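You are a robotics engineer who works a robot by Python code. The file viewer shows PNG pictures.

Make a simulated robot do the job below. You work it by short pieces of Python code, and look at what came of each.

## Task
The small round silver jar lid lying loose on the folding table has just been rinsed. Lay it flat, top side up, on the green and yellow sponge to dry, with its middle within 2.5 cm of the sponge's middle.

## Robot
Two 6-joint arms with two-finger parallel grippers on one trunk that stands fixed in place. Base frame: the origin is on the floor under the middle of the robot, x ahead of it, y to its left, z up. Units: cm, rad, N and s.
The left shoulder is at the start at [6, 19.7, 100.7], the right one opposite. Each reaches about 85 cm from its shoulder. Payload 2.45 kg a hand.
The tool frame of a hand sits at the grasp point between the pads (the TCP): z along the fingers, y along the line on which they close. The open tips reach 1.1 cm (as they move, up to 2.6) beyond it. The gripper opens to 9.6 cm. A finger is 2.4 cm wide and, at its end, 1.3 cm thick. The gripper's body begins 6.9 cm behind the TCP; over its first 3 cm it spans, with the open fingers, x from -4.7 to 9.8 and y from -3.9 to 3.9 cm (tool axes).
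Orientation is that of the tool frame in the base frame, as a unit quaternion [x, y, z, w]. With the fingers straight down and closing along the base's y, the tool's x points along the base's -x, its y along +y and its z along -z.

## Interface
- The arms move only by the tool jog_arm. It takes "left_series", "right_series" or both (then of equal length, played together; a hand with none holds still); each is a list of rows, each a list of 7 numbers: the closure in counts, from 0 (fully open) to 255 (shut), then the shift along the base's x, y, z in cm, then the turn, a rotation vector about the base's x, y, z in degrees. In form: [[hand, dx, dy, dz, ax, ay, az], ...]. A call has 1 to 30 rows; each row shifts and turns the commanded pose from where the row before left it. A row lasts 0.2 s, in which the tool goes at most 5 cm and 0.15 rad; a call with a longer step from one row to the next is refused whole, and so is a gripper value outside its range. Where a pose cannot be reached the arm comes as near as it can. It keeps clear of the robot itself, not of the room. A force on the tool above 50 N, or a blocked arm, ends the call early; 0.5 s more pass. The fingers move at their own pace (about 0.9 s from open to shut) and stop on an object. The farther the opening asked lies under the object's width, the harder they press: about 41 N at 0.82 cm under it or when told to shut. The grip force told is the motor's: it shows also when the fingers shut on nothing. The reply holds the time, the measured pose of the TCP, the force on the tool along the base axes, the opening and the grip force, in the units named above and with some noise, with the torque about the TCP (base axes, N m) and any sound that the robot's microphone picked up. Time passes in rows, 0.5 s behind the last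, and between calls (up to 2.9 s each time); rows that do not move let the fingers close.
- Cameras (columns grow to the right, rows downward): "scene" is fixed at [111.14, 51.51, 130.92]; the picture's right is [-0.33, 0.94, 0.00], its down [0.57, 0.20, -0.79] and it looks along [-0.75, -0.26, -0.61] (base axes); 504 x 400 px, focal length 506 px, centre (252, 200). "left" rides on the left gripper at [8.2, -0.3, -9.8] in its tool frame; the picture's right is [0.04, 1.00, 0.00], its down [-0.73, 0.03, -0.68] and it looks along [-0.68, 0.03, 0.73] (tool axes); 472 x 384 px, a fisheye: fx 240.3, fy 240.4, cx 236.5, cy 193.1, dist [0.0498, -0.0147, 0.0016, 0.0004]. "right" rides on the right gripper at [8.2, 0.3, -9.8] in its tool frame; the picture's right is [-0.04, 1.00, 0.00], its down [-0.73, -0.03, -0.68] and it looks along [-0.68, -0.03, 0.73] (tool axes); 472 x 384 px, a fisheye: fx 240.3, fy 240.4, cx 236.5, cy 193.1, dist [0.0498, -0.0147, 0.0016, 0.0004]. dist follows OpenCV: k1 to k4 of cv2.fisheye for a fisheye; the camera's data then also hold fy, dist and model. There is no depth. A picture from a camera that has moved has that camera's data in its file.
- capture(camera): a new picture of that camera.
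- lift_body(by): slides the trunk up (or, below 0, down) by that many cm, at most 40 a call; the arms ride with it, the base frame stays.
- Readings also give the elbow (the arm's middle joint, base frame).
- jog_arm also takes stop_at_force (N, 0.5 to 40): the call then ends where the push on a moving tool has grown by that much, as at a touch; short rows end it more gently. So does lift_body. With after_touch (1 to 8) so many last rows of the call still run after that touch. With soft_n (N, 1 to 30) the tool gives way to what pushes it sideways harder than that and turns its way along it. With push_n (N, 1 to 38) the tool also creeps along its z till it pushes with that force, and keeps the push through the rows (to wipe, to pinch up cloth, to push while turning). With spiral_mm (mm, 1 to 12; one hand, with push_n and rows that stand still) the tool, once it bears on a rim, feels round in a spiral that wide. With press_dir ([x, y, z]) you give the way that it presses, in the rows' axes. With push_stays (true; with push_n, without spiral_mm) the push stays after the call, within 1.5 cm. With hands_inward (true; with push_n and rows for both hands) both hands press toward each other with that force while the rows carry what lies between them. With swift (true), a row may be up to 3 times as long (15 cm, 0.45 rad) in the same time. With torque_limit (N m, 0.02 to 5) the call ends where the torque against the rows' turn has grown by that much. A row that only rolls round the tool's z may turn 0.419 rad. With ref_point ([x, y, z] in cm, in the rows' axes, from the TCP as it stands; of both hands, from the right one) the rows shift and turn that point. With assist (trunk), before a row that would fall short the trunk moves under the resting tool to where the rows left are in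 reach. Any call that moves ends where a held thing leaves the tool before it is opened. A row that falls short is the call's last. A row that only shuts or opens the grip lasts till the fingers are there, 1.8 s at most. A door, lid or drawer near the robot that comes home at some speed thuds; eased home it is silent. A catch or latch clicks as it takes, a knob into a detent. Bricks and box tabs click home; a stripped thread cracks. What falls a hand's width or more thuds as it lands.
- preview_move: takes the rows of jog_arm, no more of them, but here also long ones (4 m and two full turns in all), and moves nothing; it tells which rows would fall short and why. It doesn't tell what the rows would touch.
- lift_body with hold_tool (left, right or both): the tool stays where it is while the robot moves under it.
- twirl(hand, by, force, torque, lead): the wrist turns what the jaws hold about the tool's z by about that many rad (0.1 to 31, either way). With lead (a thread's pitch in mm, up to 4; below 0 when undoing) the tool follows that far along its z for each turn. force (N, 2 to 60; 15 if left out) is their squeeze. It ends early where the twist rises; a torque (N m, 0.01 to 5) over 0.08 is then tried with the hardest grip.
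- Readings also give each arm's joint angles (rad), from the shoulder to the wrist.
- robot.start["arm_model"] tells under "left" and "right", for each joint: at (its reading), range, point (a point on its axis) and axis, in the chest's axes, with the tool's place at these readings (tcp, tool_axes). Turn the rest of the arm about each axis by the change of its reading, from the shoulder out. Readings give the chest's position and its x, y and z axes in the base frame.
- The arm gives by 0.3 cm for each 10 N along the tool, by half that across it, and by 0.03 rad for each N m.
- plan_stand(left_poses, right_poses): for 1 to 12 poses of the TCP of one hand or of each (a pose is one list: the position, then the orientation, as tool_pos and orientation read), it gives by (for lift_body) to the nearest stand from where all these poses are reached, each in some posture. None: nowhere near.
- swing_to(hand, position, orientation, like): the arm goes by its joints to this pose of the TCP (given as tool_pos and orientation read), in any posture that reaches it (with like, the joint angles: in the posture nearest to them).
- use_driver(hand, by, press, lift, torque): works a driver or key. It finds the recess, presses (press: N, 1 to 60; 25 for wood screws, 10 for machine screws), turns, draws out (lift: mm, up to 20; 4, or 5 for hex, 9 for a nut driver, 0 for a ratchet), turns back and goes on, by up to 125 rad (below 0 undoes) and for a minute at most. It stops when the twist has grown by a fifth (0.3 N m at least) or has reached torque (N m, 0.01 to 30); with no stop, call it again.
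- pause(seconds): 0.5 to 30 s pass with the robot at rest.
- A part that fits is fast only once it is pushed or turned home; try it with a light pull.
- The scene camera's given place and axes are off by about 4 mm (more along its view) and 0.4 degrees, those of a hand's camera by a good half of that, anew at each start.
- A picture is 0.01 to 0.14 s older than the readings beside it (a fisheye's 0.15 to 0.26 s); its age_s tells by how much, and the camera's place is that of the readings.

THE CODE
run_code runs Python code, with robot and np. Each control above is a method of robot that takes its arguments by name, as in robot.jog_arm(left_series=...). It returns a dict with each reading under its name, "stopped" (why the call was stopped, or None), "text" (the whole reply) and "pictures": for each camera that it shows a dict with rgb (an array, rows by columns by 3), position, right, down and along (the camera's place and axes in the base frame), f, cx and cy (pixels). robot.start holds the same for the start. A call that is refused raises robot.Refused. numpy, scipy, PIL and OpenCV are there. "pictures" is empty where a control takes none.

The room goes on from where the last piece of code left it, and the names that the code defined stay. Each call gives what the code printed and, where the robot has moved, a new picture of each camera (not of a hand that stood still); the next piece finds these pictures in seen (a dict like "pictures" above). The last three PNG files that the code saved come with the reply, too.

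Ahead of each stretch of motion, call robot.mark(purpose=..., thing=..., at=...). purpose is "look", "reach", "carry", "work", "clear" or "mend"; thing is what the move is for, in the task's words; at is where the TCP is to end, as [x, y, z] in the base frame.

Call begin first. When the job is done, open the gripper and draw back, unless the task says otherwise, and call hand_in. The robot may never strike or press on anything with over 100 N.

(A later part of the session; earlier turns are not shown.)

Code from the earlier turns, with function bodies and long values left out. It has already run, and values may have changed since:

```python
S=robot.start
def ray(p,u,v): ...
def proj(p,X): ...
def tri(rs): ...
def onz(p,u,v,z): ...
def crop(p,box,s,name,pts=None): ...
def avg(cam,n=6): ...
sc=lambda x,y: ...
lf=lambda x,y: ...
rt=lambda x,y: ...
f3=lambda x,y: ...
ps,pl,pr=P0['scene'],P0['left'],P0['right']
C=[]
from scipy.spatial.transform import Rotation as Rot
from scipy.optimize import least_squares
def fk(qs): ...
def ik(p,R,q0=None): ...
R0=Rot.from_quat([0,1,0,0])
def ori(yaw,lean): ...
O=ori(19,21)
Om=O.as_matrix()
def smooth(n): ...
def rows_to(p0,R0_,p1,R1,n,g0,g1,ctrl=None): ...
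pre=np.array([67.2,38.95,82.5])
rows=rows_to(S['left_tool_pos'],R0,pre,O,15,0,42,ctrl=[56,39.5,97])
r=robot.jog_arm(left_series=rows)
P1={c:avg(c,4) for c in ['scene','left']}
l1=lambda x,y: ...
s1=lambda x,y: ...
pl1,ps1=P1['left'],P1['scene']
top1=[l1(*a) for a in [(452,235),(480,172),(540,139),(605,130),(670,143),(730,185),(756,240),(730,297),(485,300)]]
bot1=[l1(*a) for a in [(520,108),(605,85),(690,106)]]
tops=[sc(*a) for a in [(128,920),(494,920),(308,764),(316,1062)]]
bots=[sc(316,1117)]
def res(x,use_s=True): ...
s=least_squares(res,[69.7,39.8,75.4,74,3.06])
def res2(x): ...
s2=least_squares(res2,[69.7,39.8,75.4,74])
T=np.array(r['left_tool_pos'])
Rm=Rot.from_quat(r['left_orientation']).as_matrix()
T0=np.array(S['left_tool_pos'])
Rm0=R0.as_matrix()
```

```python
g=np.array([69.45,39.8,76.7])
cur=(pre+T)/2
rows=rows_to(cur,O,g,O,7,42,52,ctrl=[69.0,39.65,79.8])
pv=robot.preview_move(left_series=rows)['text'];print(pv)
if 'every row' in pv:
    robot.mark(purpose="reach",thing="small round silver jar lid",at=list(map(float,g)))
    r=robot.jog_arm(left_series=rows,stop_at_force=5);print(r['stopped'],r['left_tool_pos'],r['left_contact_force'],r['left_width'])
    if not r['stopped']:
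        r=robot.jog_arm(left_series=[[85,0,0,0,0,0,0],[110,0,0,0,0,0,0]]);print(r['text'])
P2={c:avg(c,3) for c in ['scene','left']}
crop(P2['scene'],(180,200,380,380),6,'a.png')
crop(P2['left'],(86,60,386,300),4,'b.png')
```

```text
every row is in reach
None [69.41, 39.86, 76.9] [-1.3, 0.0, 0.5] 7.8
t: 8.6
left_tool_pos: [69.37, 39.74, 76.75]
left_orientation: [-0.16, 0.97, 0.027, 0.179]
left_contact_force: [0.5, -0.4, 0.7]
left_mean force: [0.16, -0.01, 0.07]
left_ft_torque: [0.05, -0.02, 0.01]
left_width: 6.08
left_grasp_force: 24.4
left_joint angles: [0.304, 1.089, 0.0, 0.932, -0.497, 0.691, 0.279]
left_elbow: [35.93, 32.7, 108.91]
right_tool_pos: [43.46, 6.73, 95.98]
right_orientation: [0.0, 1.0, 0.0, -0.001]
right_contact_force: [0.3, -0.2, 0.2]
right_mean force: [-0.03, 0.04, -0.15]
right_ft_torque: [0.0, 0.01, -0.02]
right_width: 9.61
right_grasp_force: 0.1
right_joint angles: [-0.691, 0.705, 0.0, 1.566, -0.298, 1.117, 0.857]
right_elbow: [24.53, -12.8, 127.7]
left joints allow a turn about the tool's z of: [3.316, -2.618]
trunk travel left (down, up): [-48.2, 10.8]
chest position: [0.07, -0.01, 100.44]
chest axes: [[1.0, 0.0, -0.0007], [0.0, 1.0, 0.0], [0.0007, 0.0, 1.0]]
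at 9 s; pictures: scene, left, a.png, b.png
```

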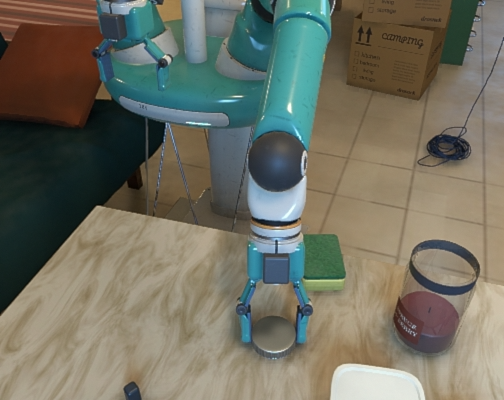

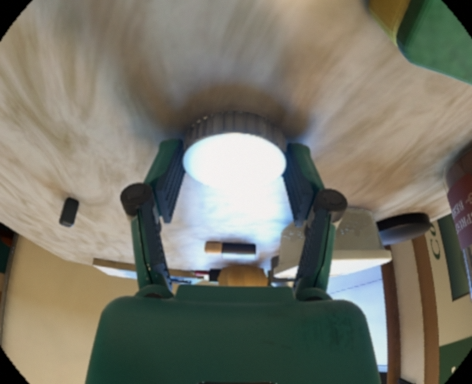

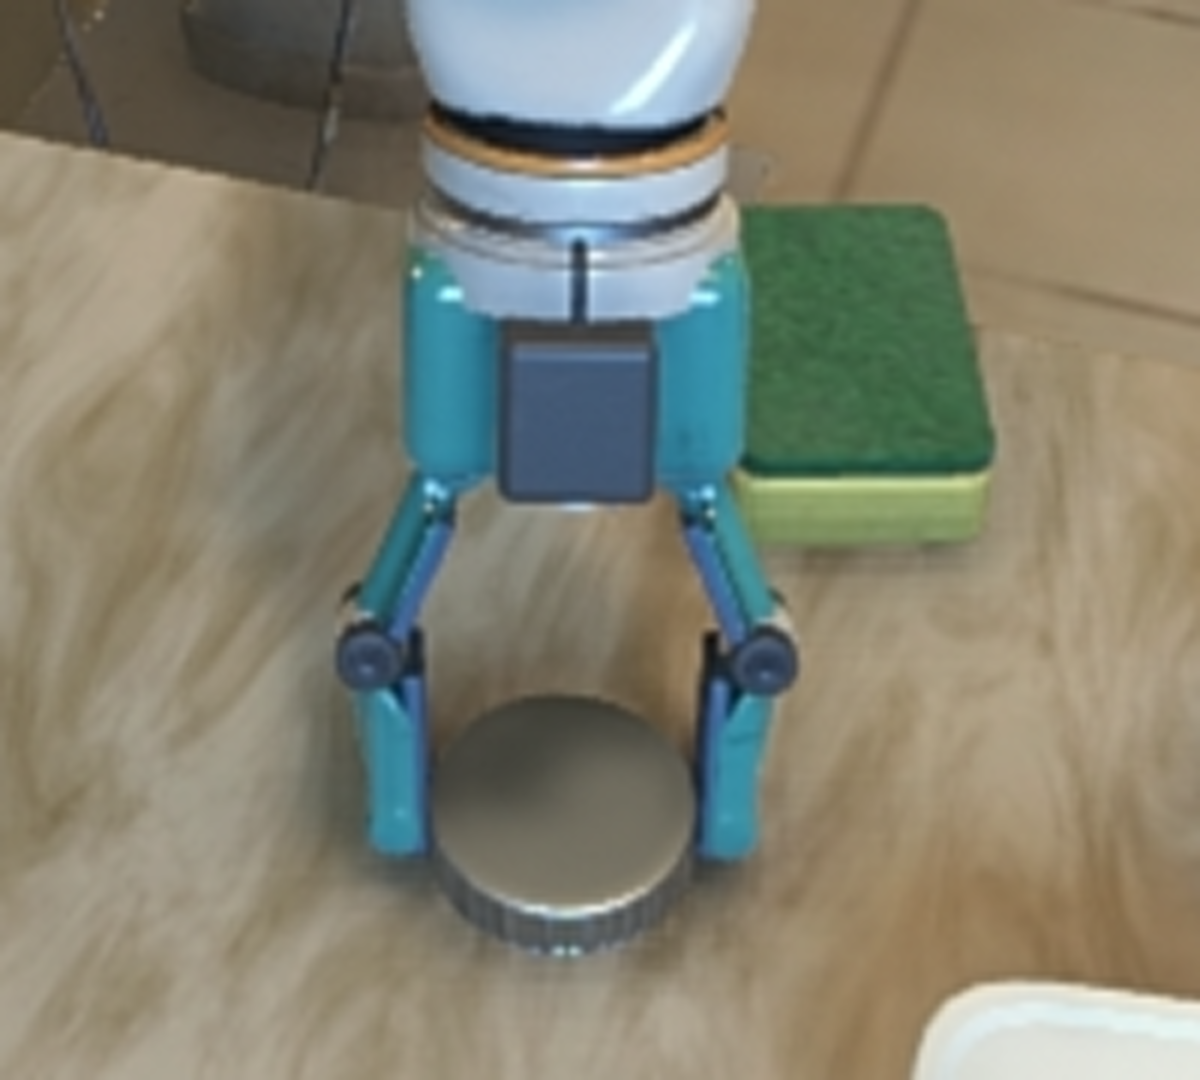

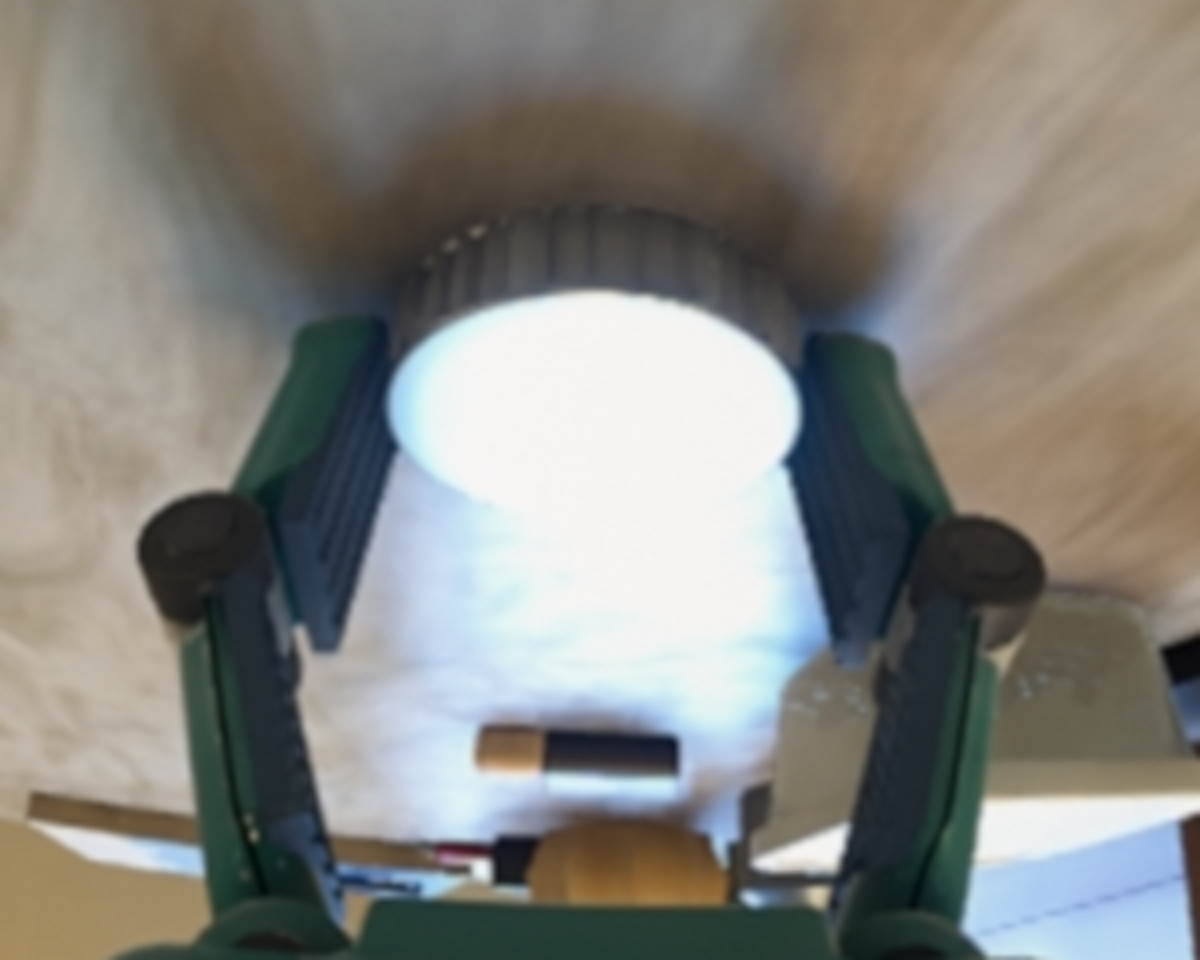

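```python
def bez(ctrl,n,gs):
    c=np.array(ctrl,float);s=smooth(n)
    P=[3*(1-t)**2*t*c[0]+3*(1-t)*t*t*c[1]+t**3*c[2] for t in s]
    return [[gs]+list(map(float,P[i+1]-P[i]))+[0,0,0] for i in range(n)]
D=np.array([-15.25,2.6,4.2])
rows=bez([[-0.7,0,7.5],[-15.25,2.6,8.5],D],13,110)
pv=robot.preview_move(left_series=rows)['text'];print(pv)
if 'every row' in pv:
    robot.mark(purpose="carry",thing="jar lid onto the green and yellow sponge",at=[54.2,42.4,79.75])
    r=robot.jog_arm(left_series=rows+[[110,0,0,0,0,0,0]]*0);print(r['text'])
P3={c:avg(c,3) for c in ['scene','left']}
crop(P3['scene'],(260,190,390,320),8,'a.png')
crop(P3['left'],(86,60,386,300),4,'b.png')
```

```text
every row is in reach
t: 11.5
left_tool_pos: [54.08, 42.34, 80.95]
left_orientation: [-0.161, 0.97, 0.026, 0.178]
left_contact_force: [0.0, 0.7, -0.4]
left_ft_torque: [0.02, -0.01, 0.03]
left_width: 6.08
left_grasp_force: 24.7
left_joint angles: [0.429, 0.6, 0.0, 1.754, -0.77, 0.361, 0.506]
left_elbow: [25.68, 37.11, 121.76]
right_tool_pos: [43.45, 6.73, 95.98]
right_orientation: [0.0, 1.0, 0.0, -0.001]
right_contact_force: [0.8, 0.3, 0.5]
right_ft_torque: [0.01, -0.01, 0.02]
right_width: 9.61
right_grasp_force: 0.1
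right_joint angles: [-0.691, 0.705, 0.0, 1.566, -0.298, 1.117, 0.857]
right_elbow: [24.53, -12.8, 127.7]
left joints allow a turn about the tool's z of: [3.491, -2.443]
trunk travel left (down, up): [-48.2, 10.8]
chest position: [0.07, 0.0, 100.44]
chest axes: [[1.0, 0.0, -0.0007], [0.0, 1.0, -0.0001], [0.0007, 0.0001, 1.0]]
at 12 s; pictures: scene, left, a.png, b.png
```

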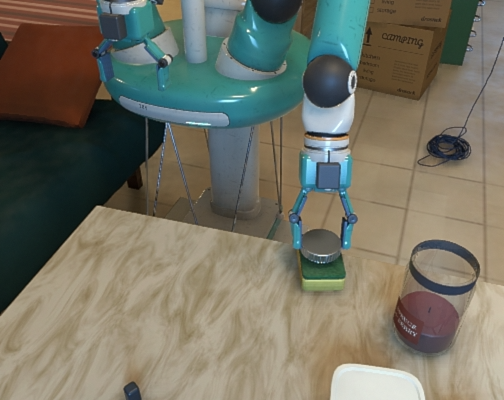

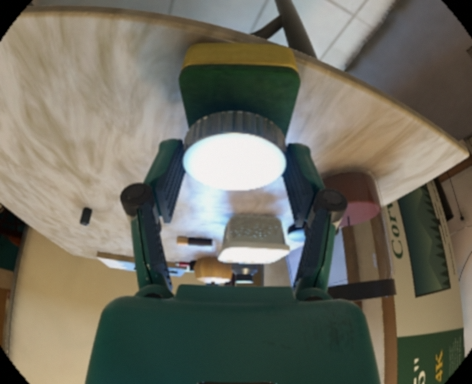

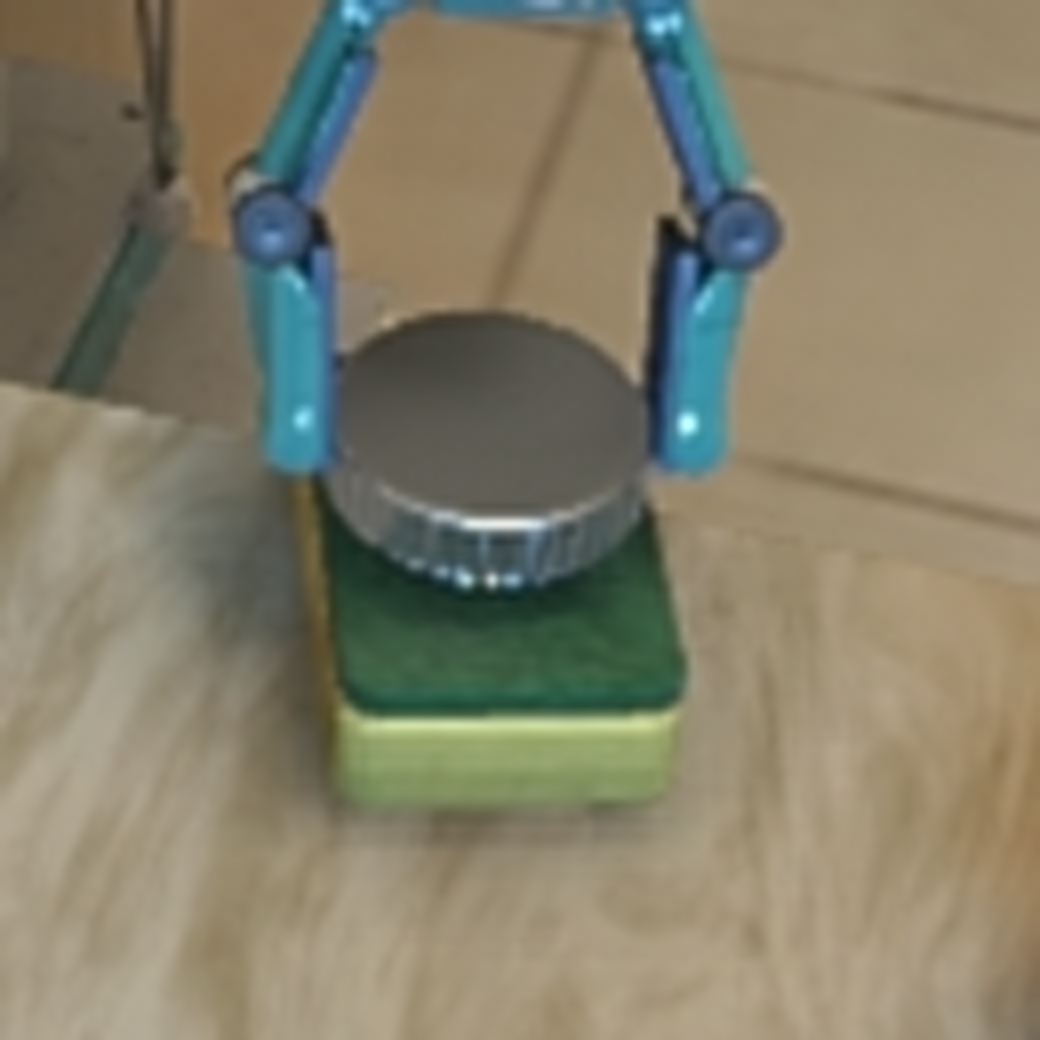

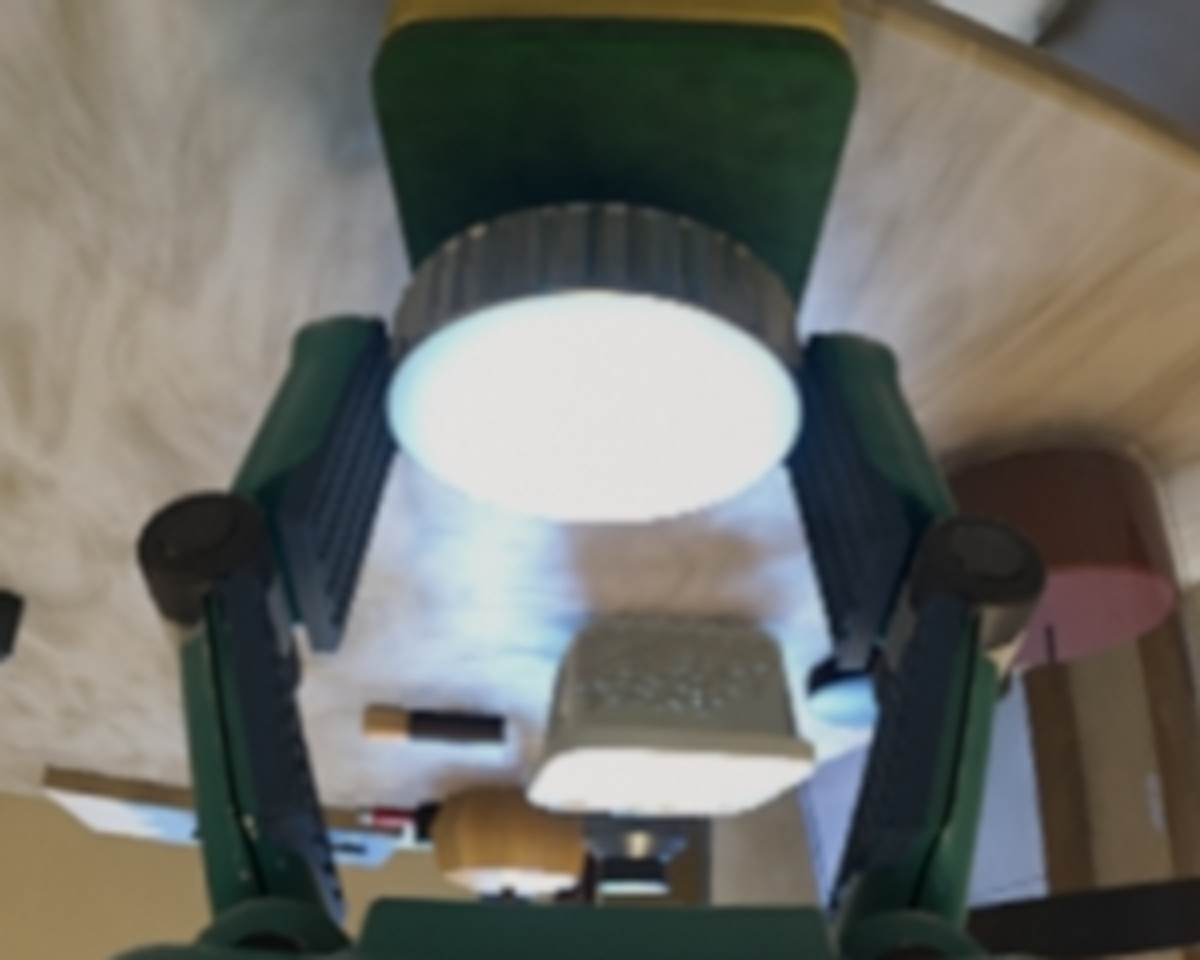

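```python
robot.mark(purpose="carry",thing="jar lid onto the green and yellow sponge",at=[54.15,42.45,79.7])
r=robot.jog_arm(left_series=[[110,0.02,0.06,-0.4,0,0,0],[110,0.02,0.06,-0.35,0,0,0],[110,0,0,-0.25,0,0,0],[110,0,0,-0.15,0,0,0],[110,0,0,-0.15,0,0,0],[110,0,0,-0.12,0,0,0],[110,0,0,-0.1,0,0,0]],stop_at_force=2.5);print(r['text'])
P4={c:avg(c,3) for c in ['scene','left']}
crop(P4['scene'],(260,190,390,320),8,'a.png')
crop(P4['left'],(86,40,386,280),4,'b.png')
```

```text
t: 13.3
left_tool_pos: [54.16, 42.61, 79.91]
left_orientation: [-0.161, 0.97, 0.029, 0.179]
left_contact_force: [-1.3, 1.9, 1.0]
left_ft_torque: [0.01, 0.03, 0.04]
left_width: 6.08
left_grasp_force: 24.1
left_joint angles: [0.438, 0.625, 0.0, 1.747, -0.81, 0.344, 0.539]
left_elbow: [26.19, 37.19, 120.99]
right_tool_pos: [43.42, 6.72, 95.99]
right_orientation: [0.0, 1.0, 0.0, -0.001]
right_contact_force: [0.2, -0.1, -0.4]
right_ft_torque: [0.0, 0.0, -0.03]
right_width: 9.61
right_grasp_force: 0.0
right_joint angles: [-0.691, 0.705, 0.0, 1.566, -0.298, 1.117, 0.857]
right_elbow: [24.53, -12.8, 127.7]
left joints allow a turn about the tool's z of: [3.491, -2.443]
trunk travel left (down, up): [-48.2, 10.8]
chest position: [0.04, -0.01, 100.44]
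chest axes: [[1.0, 0.0, -0.0003], [0.0, 1.0, 0.0], [0.0003, 0.0, 1.0]]
stopped in row 7 (left hand): the force on the tool changed by as much as was asked; the commanded pose now lies on the row's line, as far along as the tool got
at 14 s; pictures: scene, left, a.png, b.png
```

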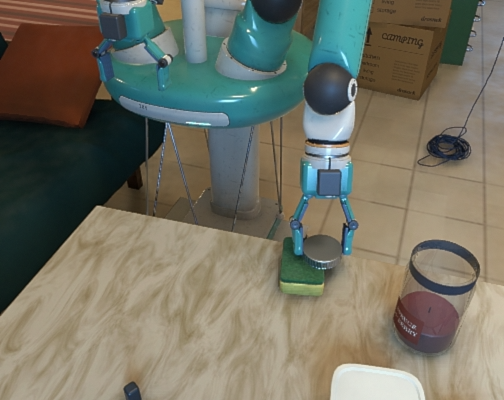

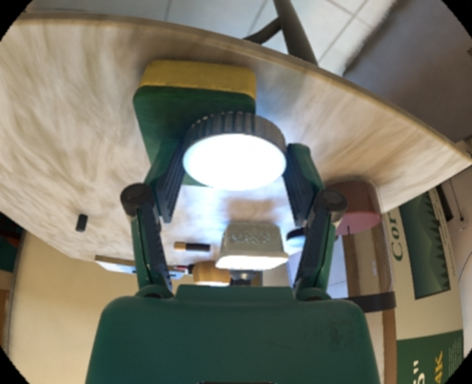

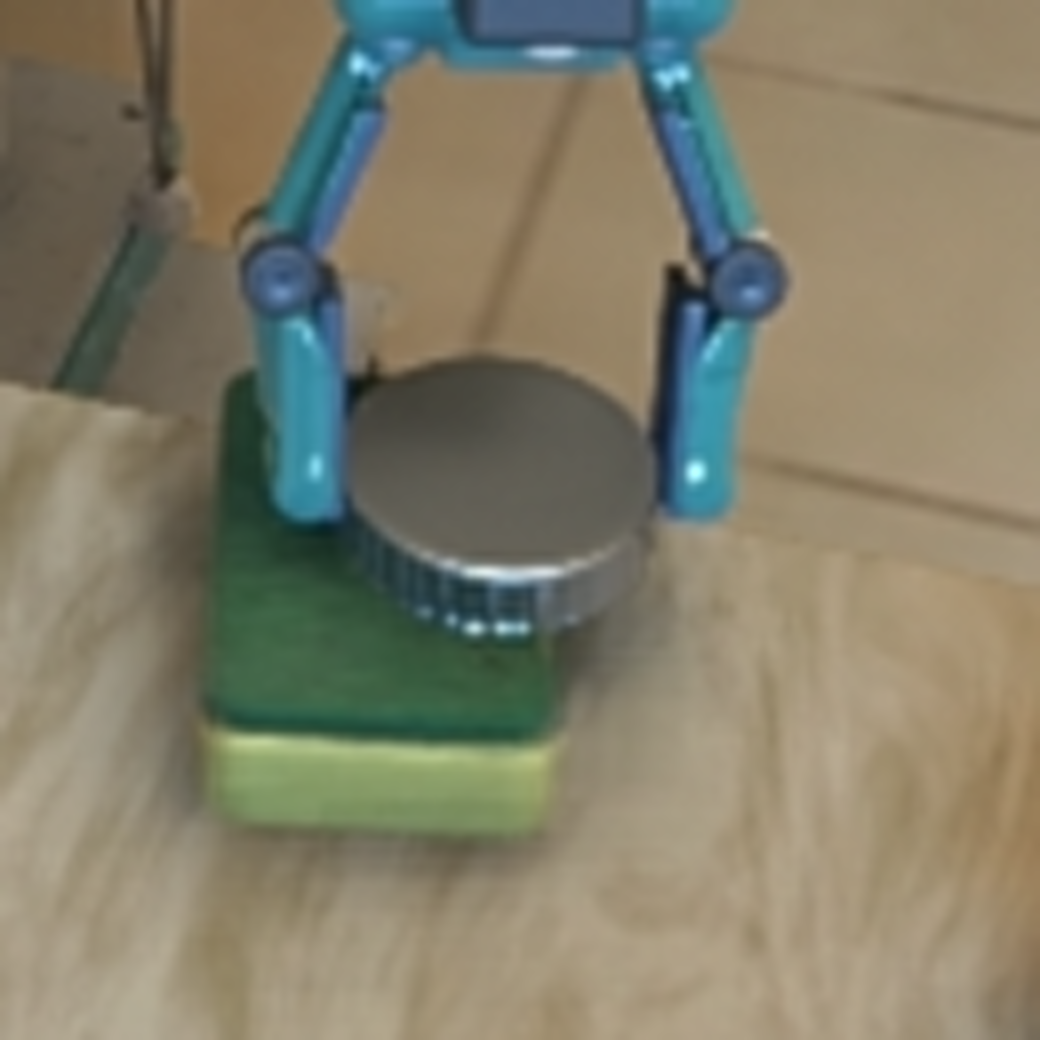

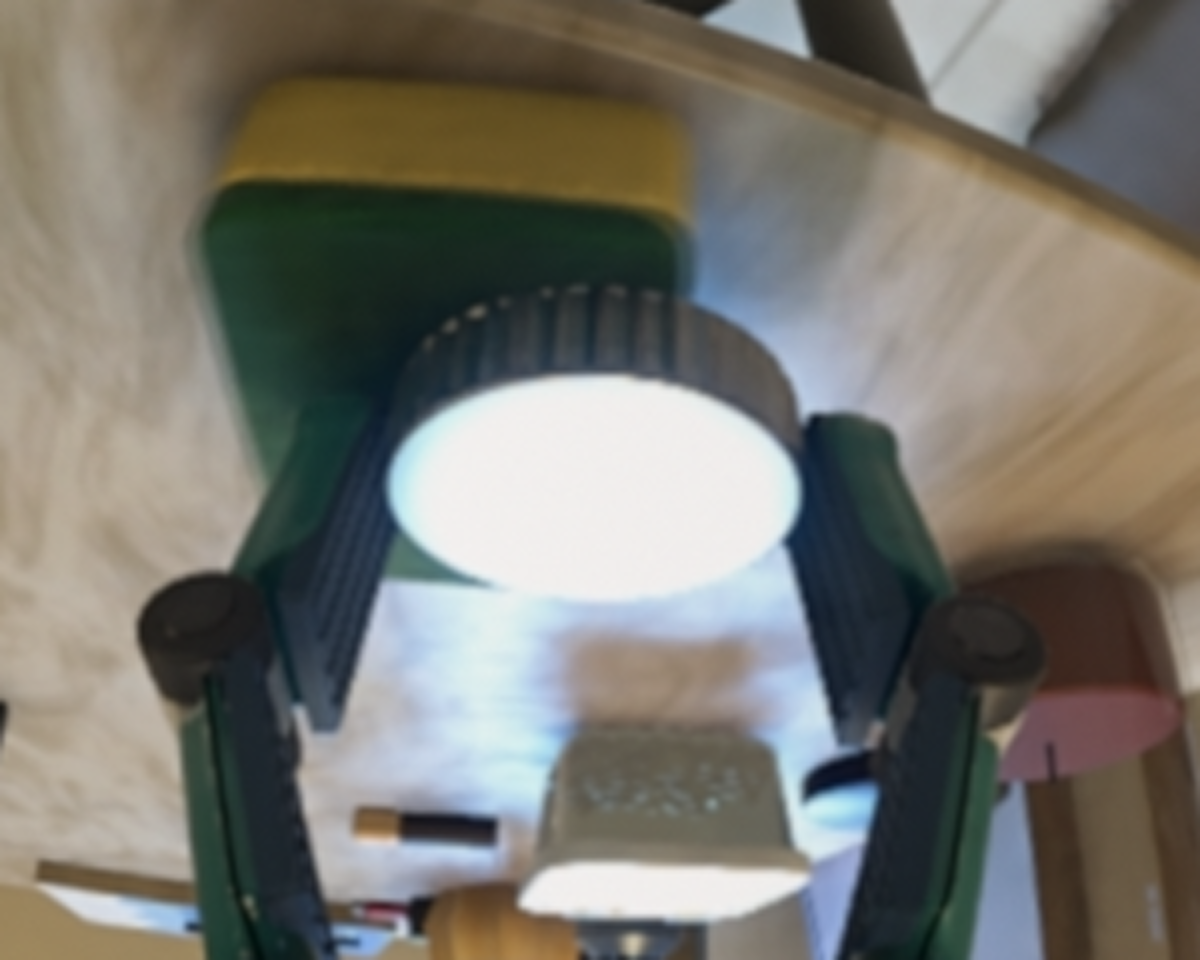

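```python
def green(p):
    im=p['rgb'].astype(int)[225:310,240:360]
    m=(im[...,1]>im[...,0]+18)&(im[...,1]>im[...,2]+18)
    ys,xs=np.nonzero(m);return len(xs),round(xs.mean()+240,2),round(ys.mean()+225,2),xs.min()+240,ys.max()+225
print(green(P4['scene']),green(seen['scene']))
for i in range(5):
    c=robot.capture(camera='scene');print(c.get('t'),c.get('left_contact_force'),c.get('left_tool_pos'),green(c['pictures']['scene']))
P5={c:avg(c,3) for c in ['scene','left','right']}
crop(P5['scene'],(260,190,390,320),8,'a.png')
crop(P5['left'],(86,40,386,280),4,'b.png')
crop(P5['right'],(365,115,465,235),10,'c.png')
```

```text
(1014, np.float64(304.08), np.float64(276.49), np.int64(286), np.int64(292)) (1145, np.float64(298.52), np.float64(274.56), np.int64(280), np.int64(294))
None None None (1671, np.float64(283.99), np.float64(270.68), np.int64(263), np.int64(297))
None None None (1670, np.float64(283.64), np.float64(270.84), np.int64(263), np.int64(297))
None None None (1662, np.float64(283.64), np.float64(270.71), np.int64(262), np.int64(298))
None None None (1699, np.float64(283.82), np.float64(271.07), np.int64(262), np.int64(298))
None None None (1678, np.float64(283.6), np.float64(270.77), np.int64(262), np.int64(298))
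at 19 s; pictures: a.png, b.png, c.png
```

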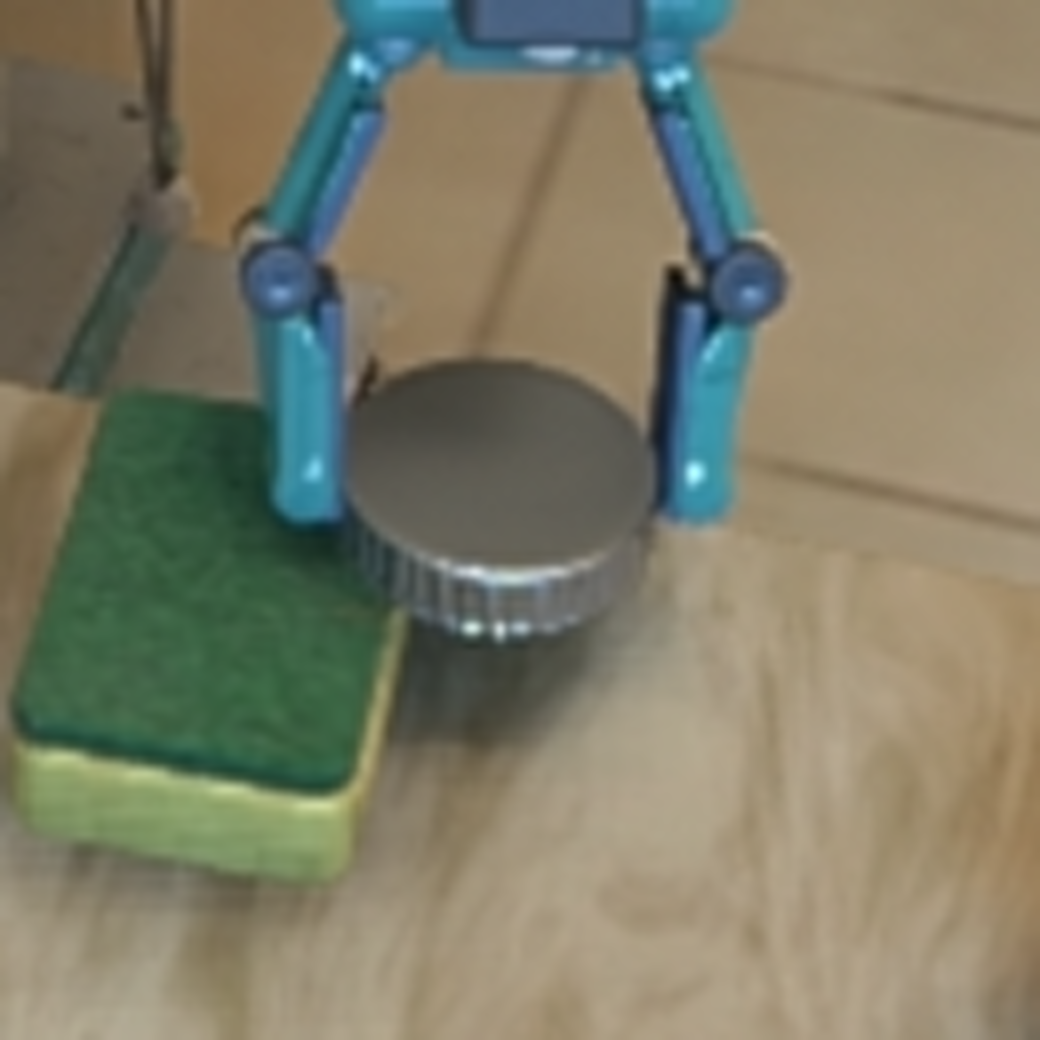

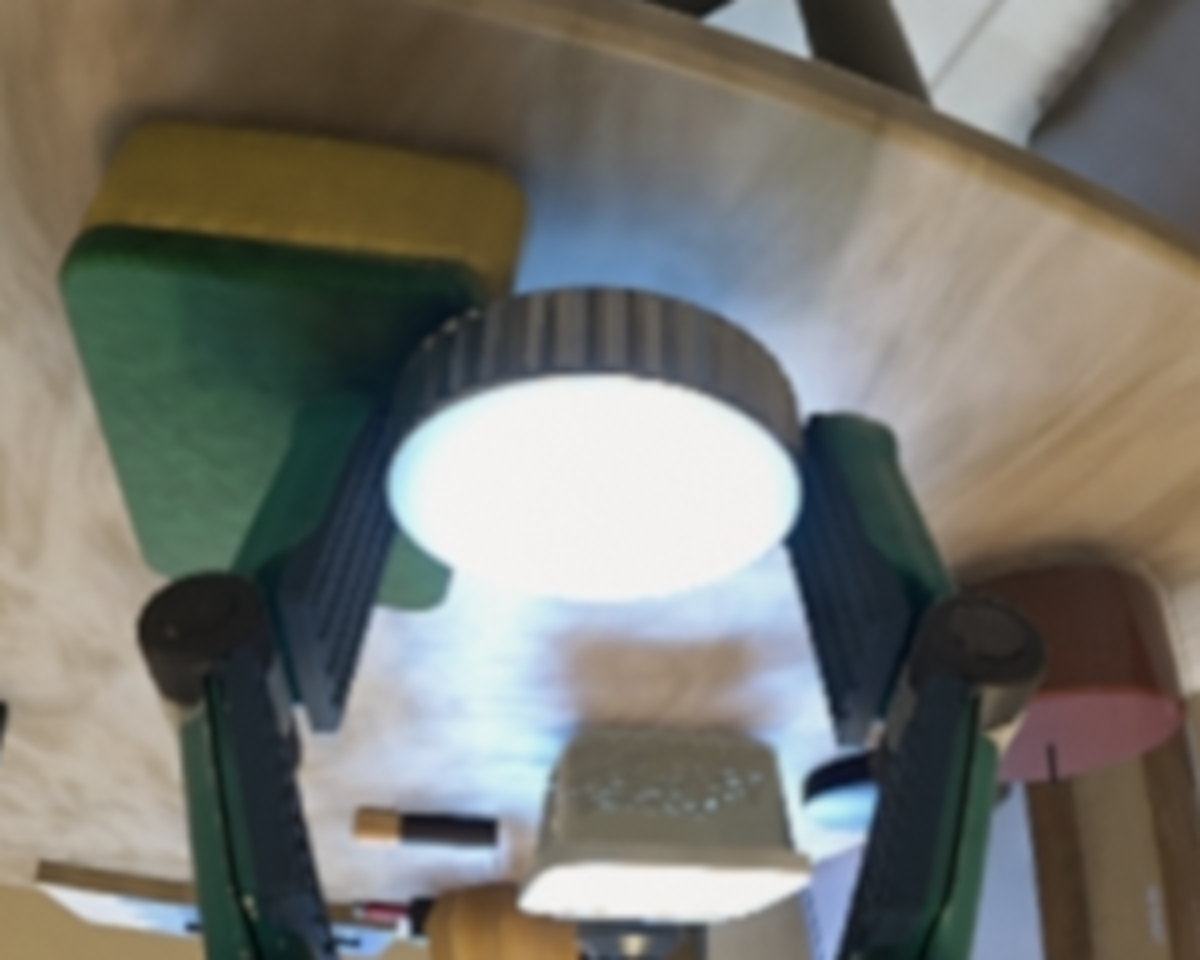

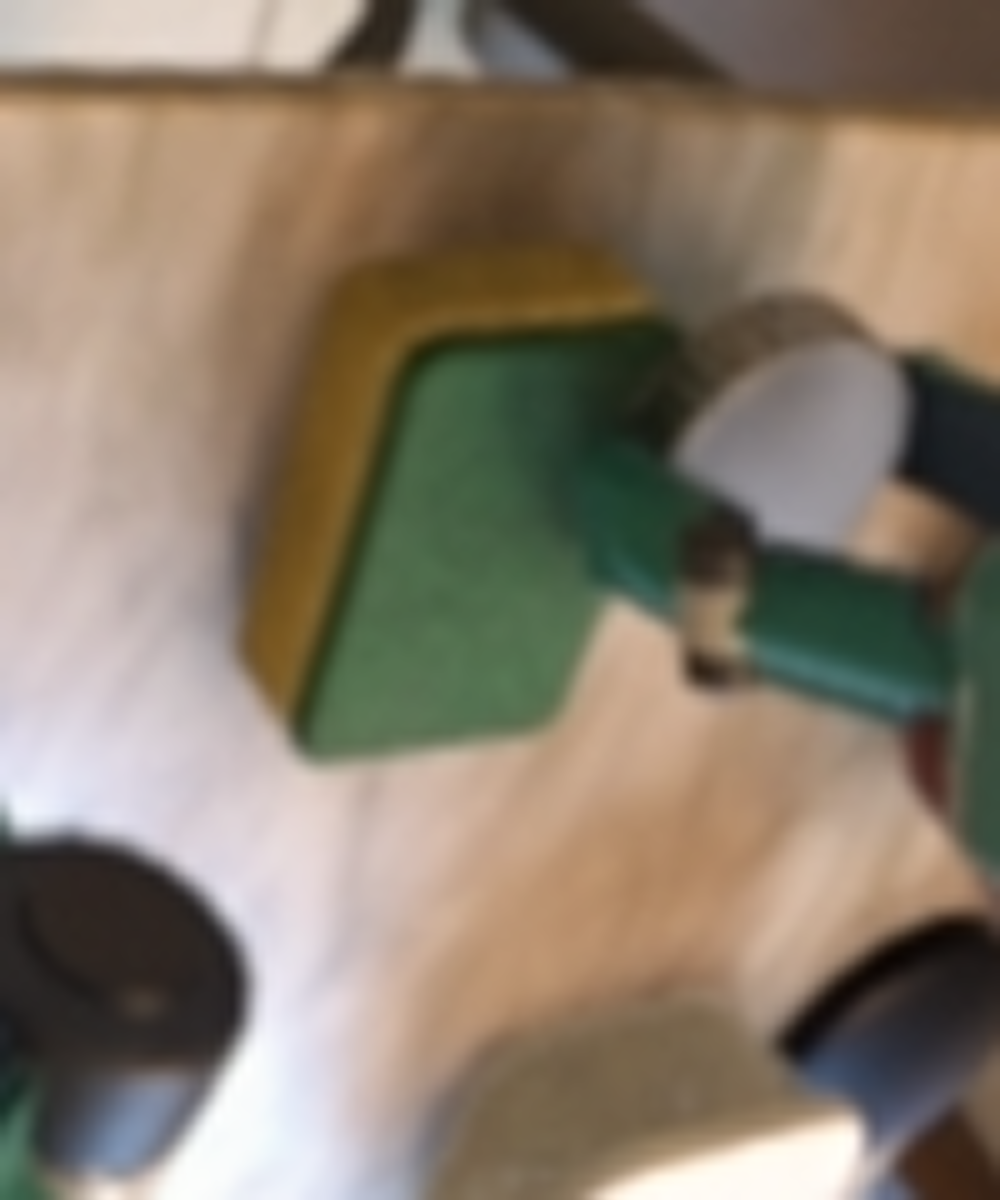

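```python
s5=lambda x,y:(260+x/8-.5,190+y/8-.5)
l5=lambda x,y:(86+x/4-.5,40+y/4-.5)
A=tri([ray(P5['scene'],*s5(108,383)),ray(P5['right'],*rt(415,350))]);B=tri([ray(P5['scene'],*s5(3,718)),ray(P5['right'],*rt(298,770))]);Cc=tri([ray(P5['scene'],*s5(352,785)),ray(P5['right'],*rt(552,730))])
print(A,B,Cc)
cn=(A[0]+Cc[0])/2;print(cn,cn-np.mean(C,0),np.linalg.norm((cn-np.mean(C,0))[:2]),np.degrees(np.arctan2(*(B[0]-A[0])[[1,0]])))
r=robot.pause(seconds=0.5);print(r['text'])
print(green(robot.capture(camera='scene')['pictures']['scene']))
```

```text
(array([53.28, 34.28, 76.91]), [0.4, 0.4]) (array([62.5 , 35.42, 77.03]), [0.16, 0.16]) (array([61.87, 41.74, 76.83]), [0.23, 0.23])
[57.57 38.01 76.87] [ 3.13 -4.39 -0.2 ] 5.3936322558425 7.031688434521551
t: 20.2
left_tool_pos: [54.19, 42.6, 79.86]
left_orientation: [-0.16, 0.97, 0.028, 0.179]
left_contact_force: [-0.8, -0.3, -0.1]
left_mean force: [-0.15, 0.11, 0.21]
left_ft_torque: [0.01, 0.01, -0.02]
left_width: 6.08
left_grasp_force: 24.0
left_joint angles: [0.44, 0.627, 0.0, 1.747, -0.808, 0.342, 0.538]
left_elbow: [26.8, 37.06, 121.28]
right_tool_pos: [43.45, 6.73, 95.98]
right_orientation: [0.0, 1.0, 0.0, -0.001]
right_contact_force: [-0.5, -0.1, -0.2]
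right_mean force: [-0.53, -0.37, 0.05]
right_ft_torque: [0.01, -0.03, 0.0]
right_width: 9.61
right_grasp_force: 0.1
right_joint angles: [-0.691, 0.705, 0.0, 1.566, -0.298, 1.117, 0.857]
right_elbow: [24.53, -12.8, 127.7]
trunk travel left (down, up): [-48.2, 10.8]
chest position: [0.06, 0.0, 100.44]
chest axes: [[1.0, 0.0, -0.0006], [0.0, 1.0, 0.0], [0.0006, 0.0, 1.0]]
(1915, np.float64(276.78), np.float64(268.7), np.int64(255), np.int64(297))
at 20 s; pictures: scene
```

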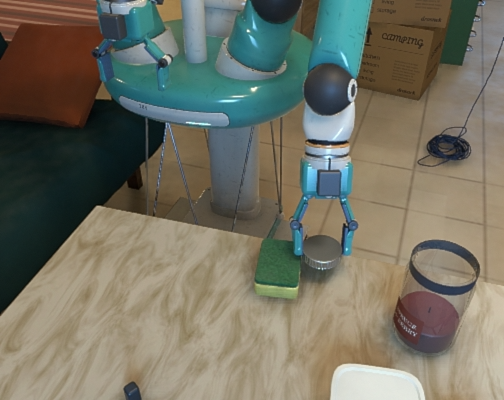

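```python
for i in range(3):
    c=robot.capture(camera='scene');print(c['text'][:60],green(c['pictures']['scene']))
P6={c:avg(c,4) for c in ['scene','left','right']}
crop(P6['scene'],(240,190,370,320),8,'a.png')
crop(P6['left'],(46,20,346,260),4,'b.png')
crop(P6['right'],(365,115,465,235),10,'c.png')
```

```text
taken (1925, np.float64(276.89), np.float64(268.79), np.int64(255), np.int64(297))
taken (1926, np.float64(276.86), np.float64(268.65), np.int64(255), np.int64(297))
taken (1926, np.float64(276.87), np.float64(268.62), np.int64(255), np.int64(297))
at 20 s; pictures: a.png, b.png, c.png
```

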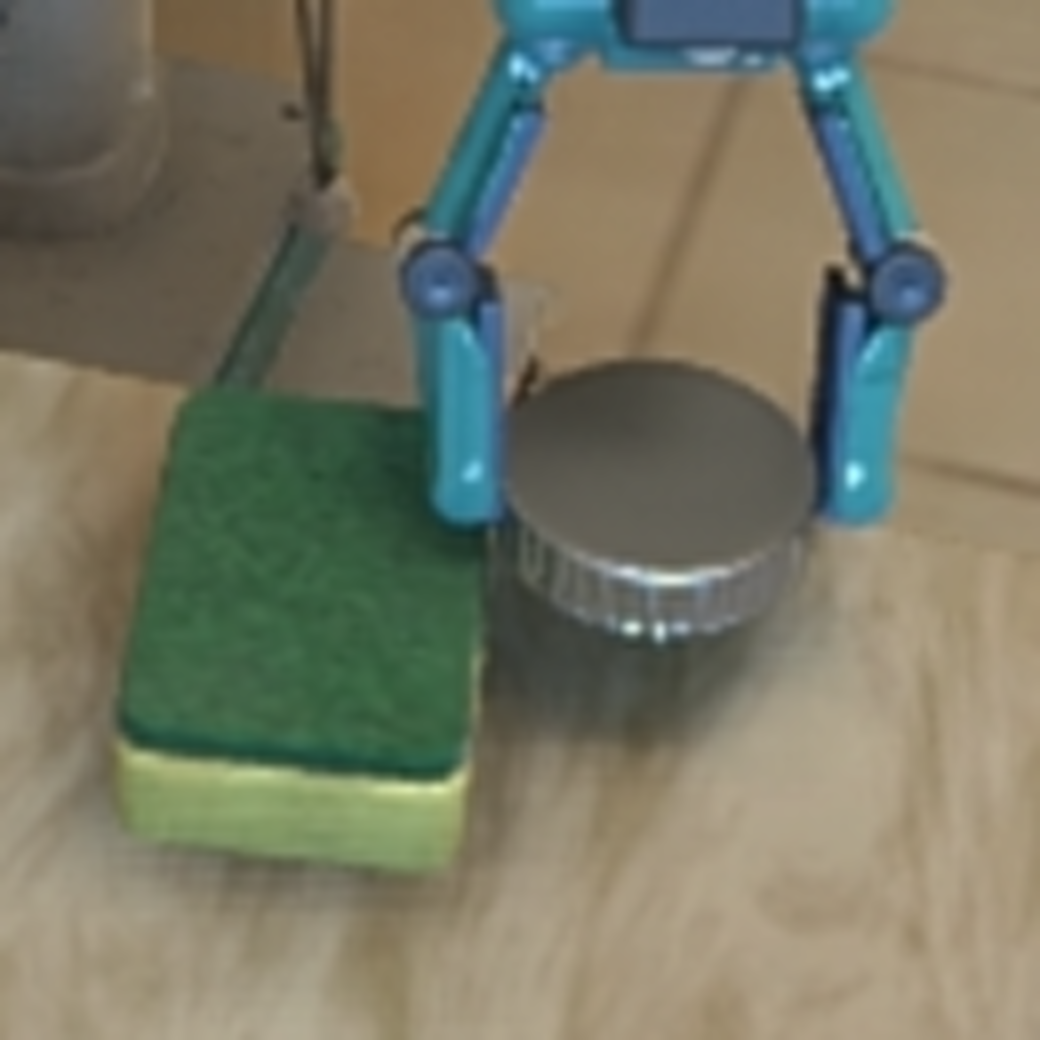

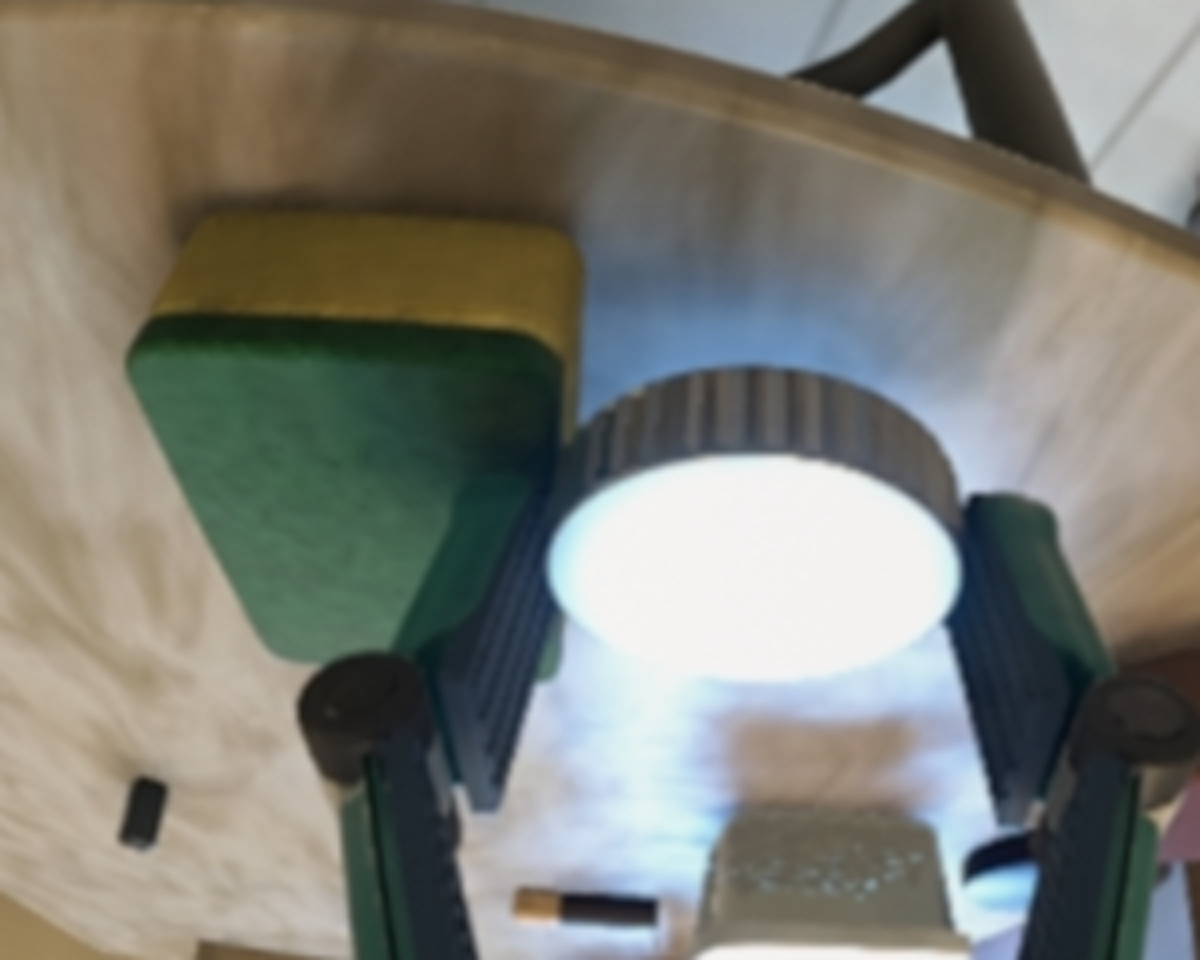

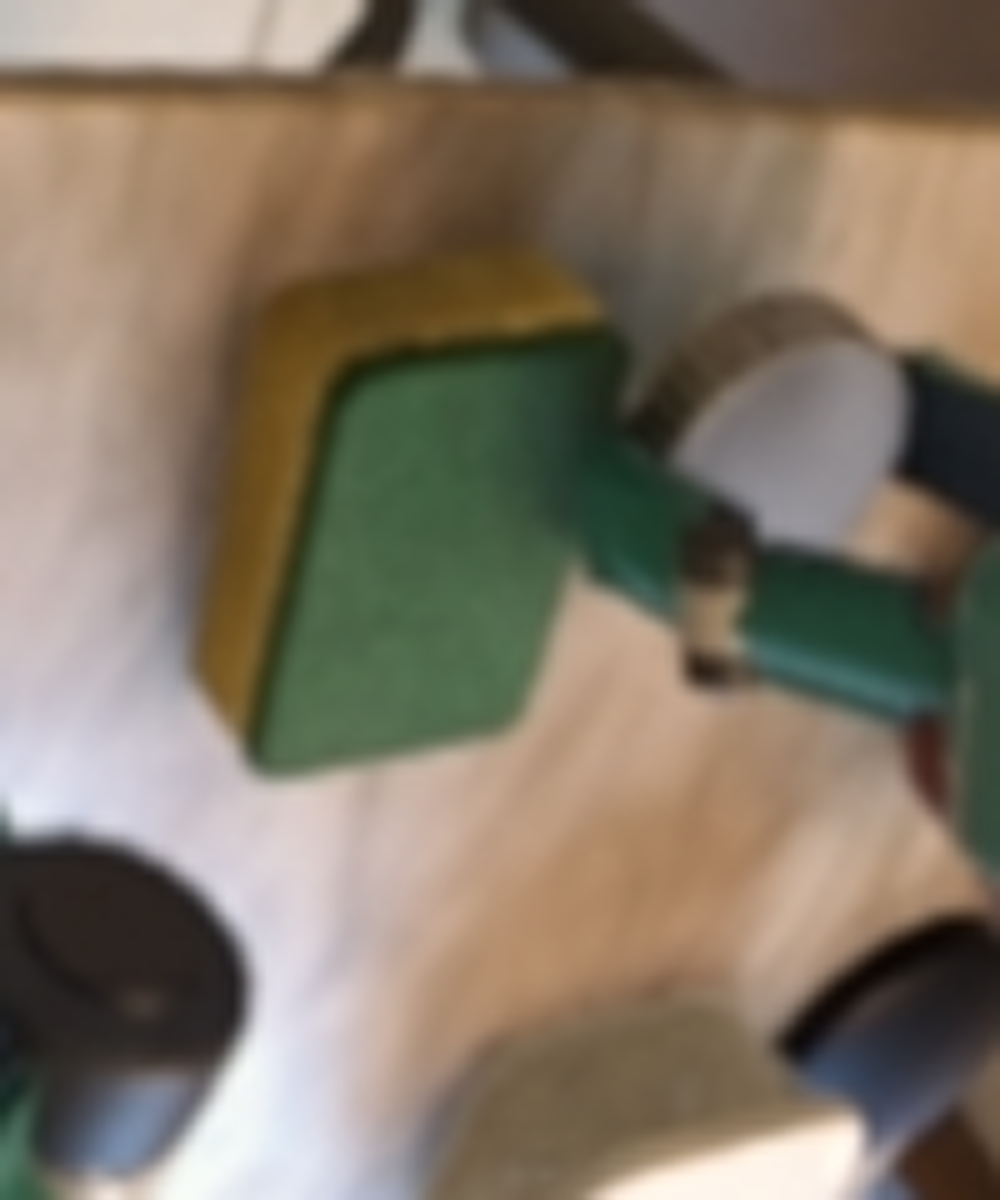

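```python
s6=lambda x,y:(240+x/8-.5,190+y/8-.5)
def sp_scene(p,pts,z=77.1):
    X=np.array([onz(p,*a,z) for a in pts]);d=(X[3]-X[0])+(X[2]-X[1])
    return X.mean(0),np.degrees(np.arctan2(d[1],d[0])),X
c0,y0,X0=sp_scene(ps,[sc(*a) for a in [(497,115),(815,112),(895,450),(543,455)]]);print(c0,y0)
c6,y6,X6=sp_scene(P6['scene'],[s6(*a) for a in [(183,385),(503,415),(468,768),(113,725)]]);print(c6,y6,X6,c6-c0,np.linalg.norm(c6-c0))
lid6=onz(P6['scene'],*s6(661,469),78.5);print('lid',lid6)
u=np.array([np.cos(np.radians(19)),np.sin(np.radians(19)),0]);v=np.array([-u[1],u[0],0]);Z=np.array([0,0,1.])
d=c6-lid6;print('sponge from lid along,lat',d@u,d@v,' orig from now',(c0-c6)@u,(c0-c6)@v)
D1=(d@u)*u+((d@v)-3.2-4.35-1.3)*v-2.35*Z
rows=bez([4.5*Z,D1*[1,1,0]-2.5*v+6.5*Z,D1],14,110)
cum=np.cumsum(np.array(rows)[:,1:4],0);print(np.c_[cum@u,cum@v,cum[:,2]])
print(robot.preview_move(left_series=rows+[[110]+list(6*v)+[0,0,0]])['text'])
```

```text
[54.32 42.59 77.1 ] 20.669510968368716
[57.72 37.03 77.1 ] 10.902704294928558 [[53.73 33.02 77.1 ]
 [52.47 39.27 77.1 ]
 [61.78 41.1  77.1 ]
 [62.9  34.75 77.1 ]] [ 3.4  -5.56  0.  ] 6.516718410108641
lid [54.47 42.8  78.5 ]
sponge from lid along,lat 1.1935723964691736 -6.508193468427104  orig from now -1.409754729647274 6.362406025937518
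[[  0.    -0.01   0.2 ]
 [  0.01  -0.16   0.72]
 [  0.05  -0.68   1.48]
 [  0.12  -1.81   2.32]
 [  0.25  -3.61   3.09]
 [  0.41  -5.97   3.64]
 [  0.6   -8.62   3.83]
 [  0.78 -11.18   3.57]
 [  0.95 -13.3    2.83]
 [  1.07 -14.74   1.7 ]
 [  1.15 -15.46   0.34]
 [  1.18 -15.59  -0.98]
 [  1.19 -15.45  -1.97]
 [  1.19 -15.36  -2.35]]
every row is in reach
at 20 s; pictures: scene
```

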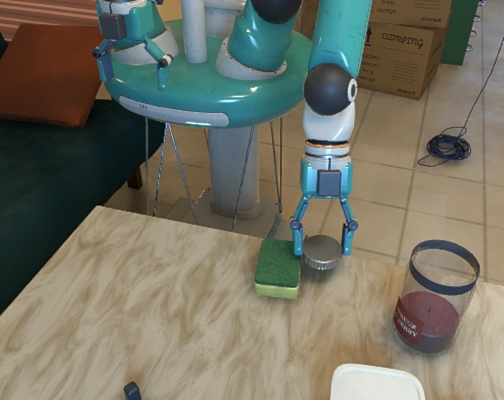

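```python
T6=np.array([54.19,42.6,79.86])
robot.mark(purpose="mend",thing="green and yellow sponge, back to its place",at=list(map(float,T6+D1+6.1*v)))
r=robot.jog_arm(left_series=rows);print(r['stopped'],r['left_tool_pos'],r['left_contact_force'],r['left_width'])
gq=green(robot.capture(camera='scene')['pictures']['scene']);print(gq)
if not r['stopped'] and np.linalg.norm(r['left_contact_force'])<2.5 and abs(gq[1]-276.9)<3:
    ds=np.diff(smooth(10))*6.1
    r=robot.jog_arm(left_series=[[110]+list(map(float,a*v))+[0,0,0] for a in ds],stop_at_force=8);print(r['text'])
P7={c:avg(c,2) for c in ['scene','left']}
crop(P7['scene'],(240,190,370,320),8,'a.png')
crop(P7['left'],(146,20,446,260),4,'b.png')
```

```text
None [60.25, 28.33, 77.32] [-0.2, 0.3, -0.2] 5.98
(2153, np.float64(278.57), np.float64(266.49), np.int64(255), np.int64(297))
t: 26.5
left_tool_pos: [58.44, 34.24, 77.51]
left_orientation: [-0.16, 0.97, 0.028, 0.179]
left_contact_force: [0.4, -0.6, 0.6]
left_ft_torque: [-0.01, -0.01, 0.02]
left_width: 5.98
left_grasp_force: 21.2
left_joint angles: [0.262, 0.761, 0.0, 1.696, -1.04, 0.386, 0.927]
left_elbow: [31.15, 33.6, 118.98]
right_tool_pos: [43.46, 6.73, 95.98]
right_orientation: [0.0, 1.0, 0.0, -0.001]
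right_contact_force: [0.4, 0.4, -0.2]
right_ft_torque: [-0.03, 0.0, -0.03]
right_width: 9.61
right_grasp_force: 0.1
right_joint angles: [-0.691, 0.705, 0.0, 1.566, -0.298, 1.117, 0.857]
right_elbow: [24.53, -12.8, 127.7]
left joints allow a turn about the tool's z of: [3.84, -2.094]
trunk travel left (down, up): [-48.2, 10.8]
chest position: [0.07, 0.0, 100.44]
chest axes: [[1.0, 0.0, -0.0007], [0.0, 1.0, -0.0001], [0.0007, 0.0001, 1.0]]
at 27 s; pictures: scene, left, a.png, b.png
```

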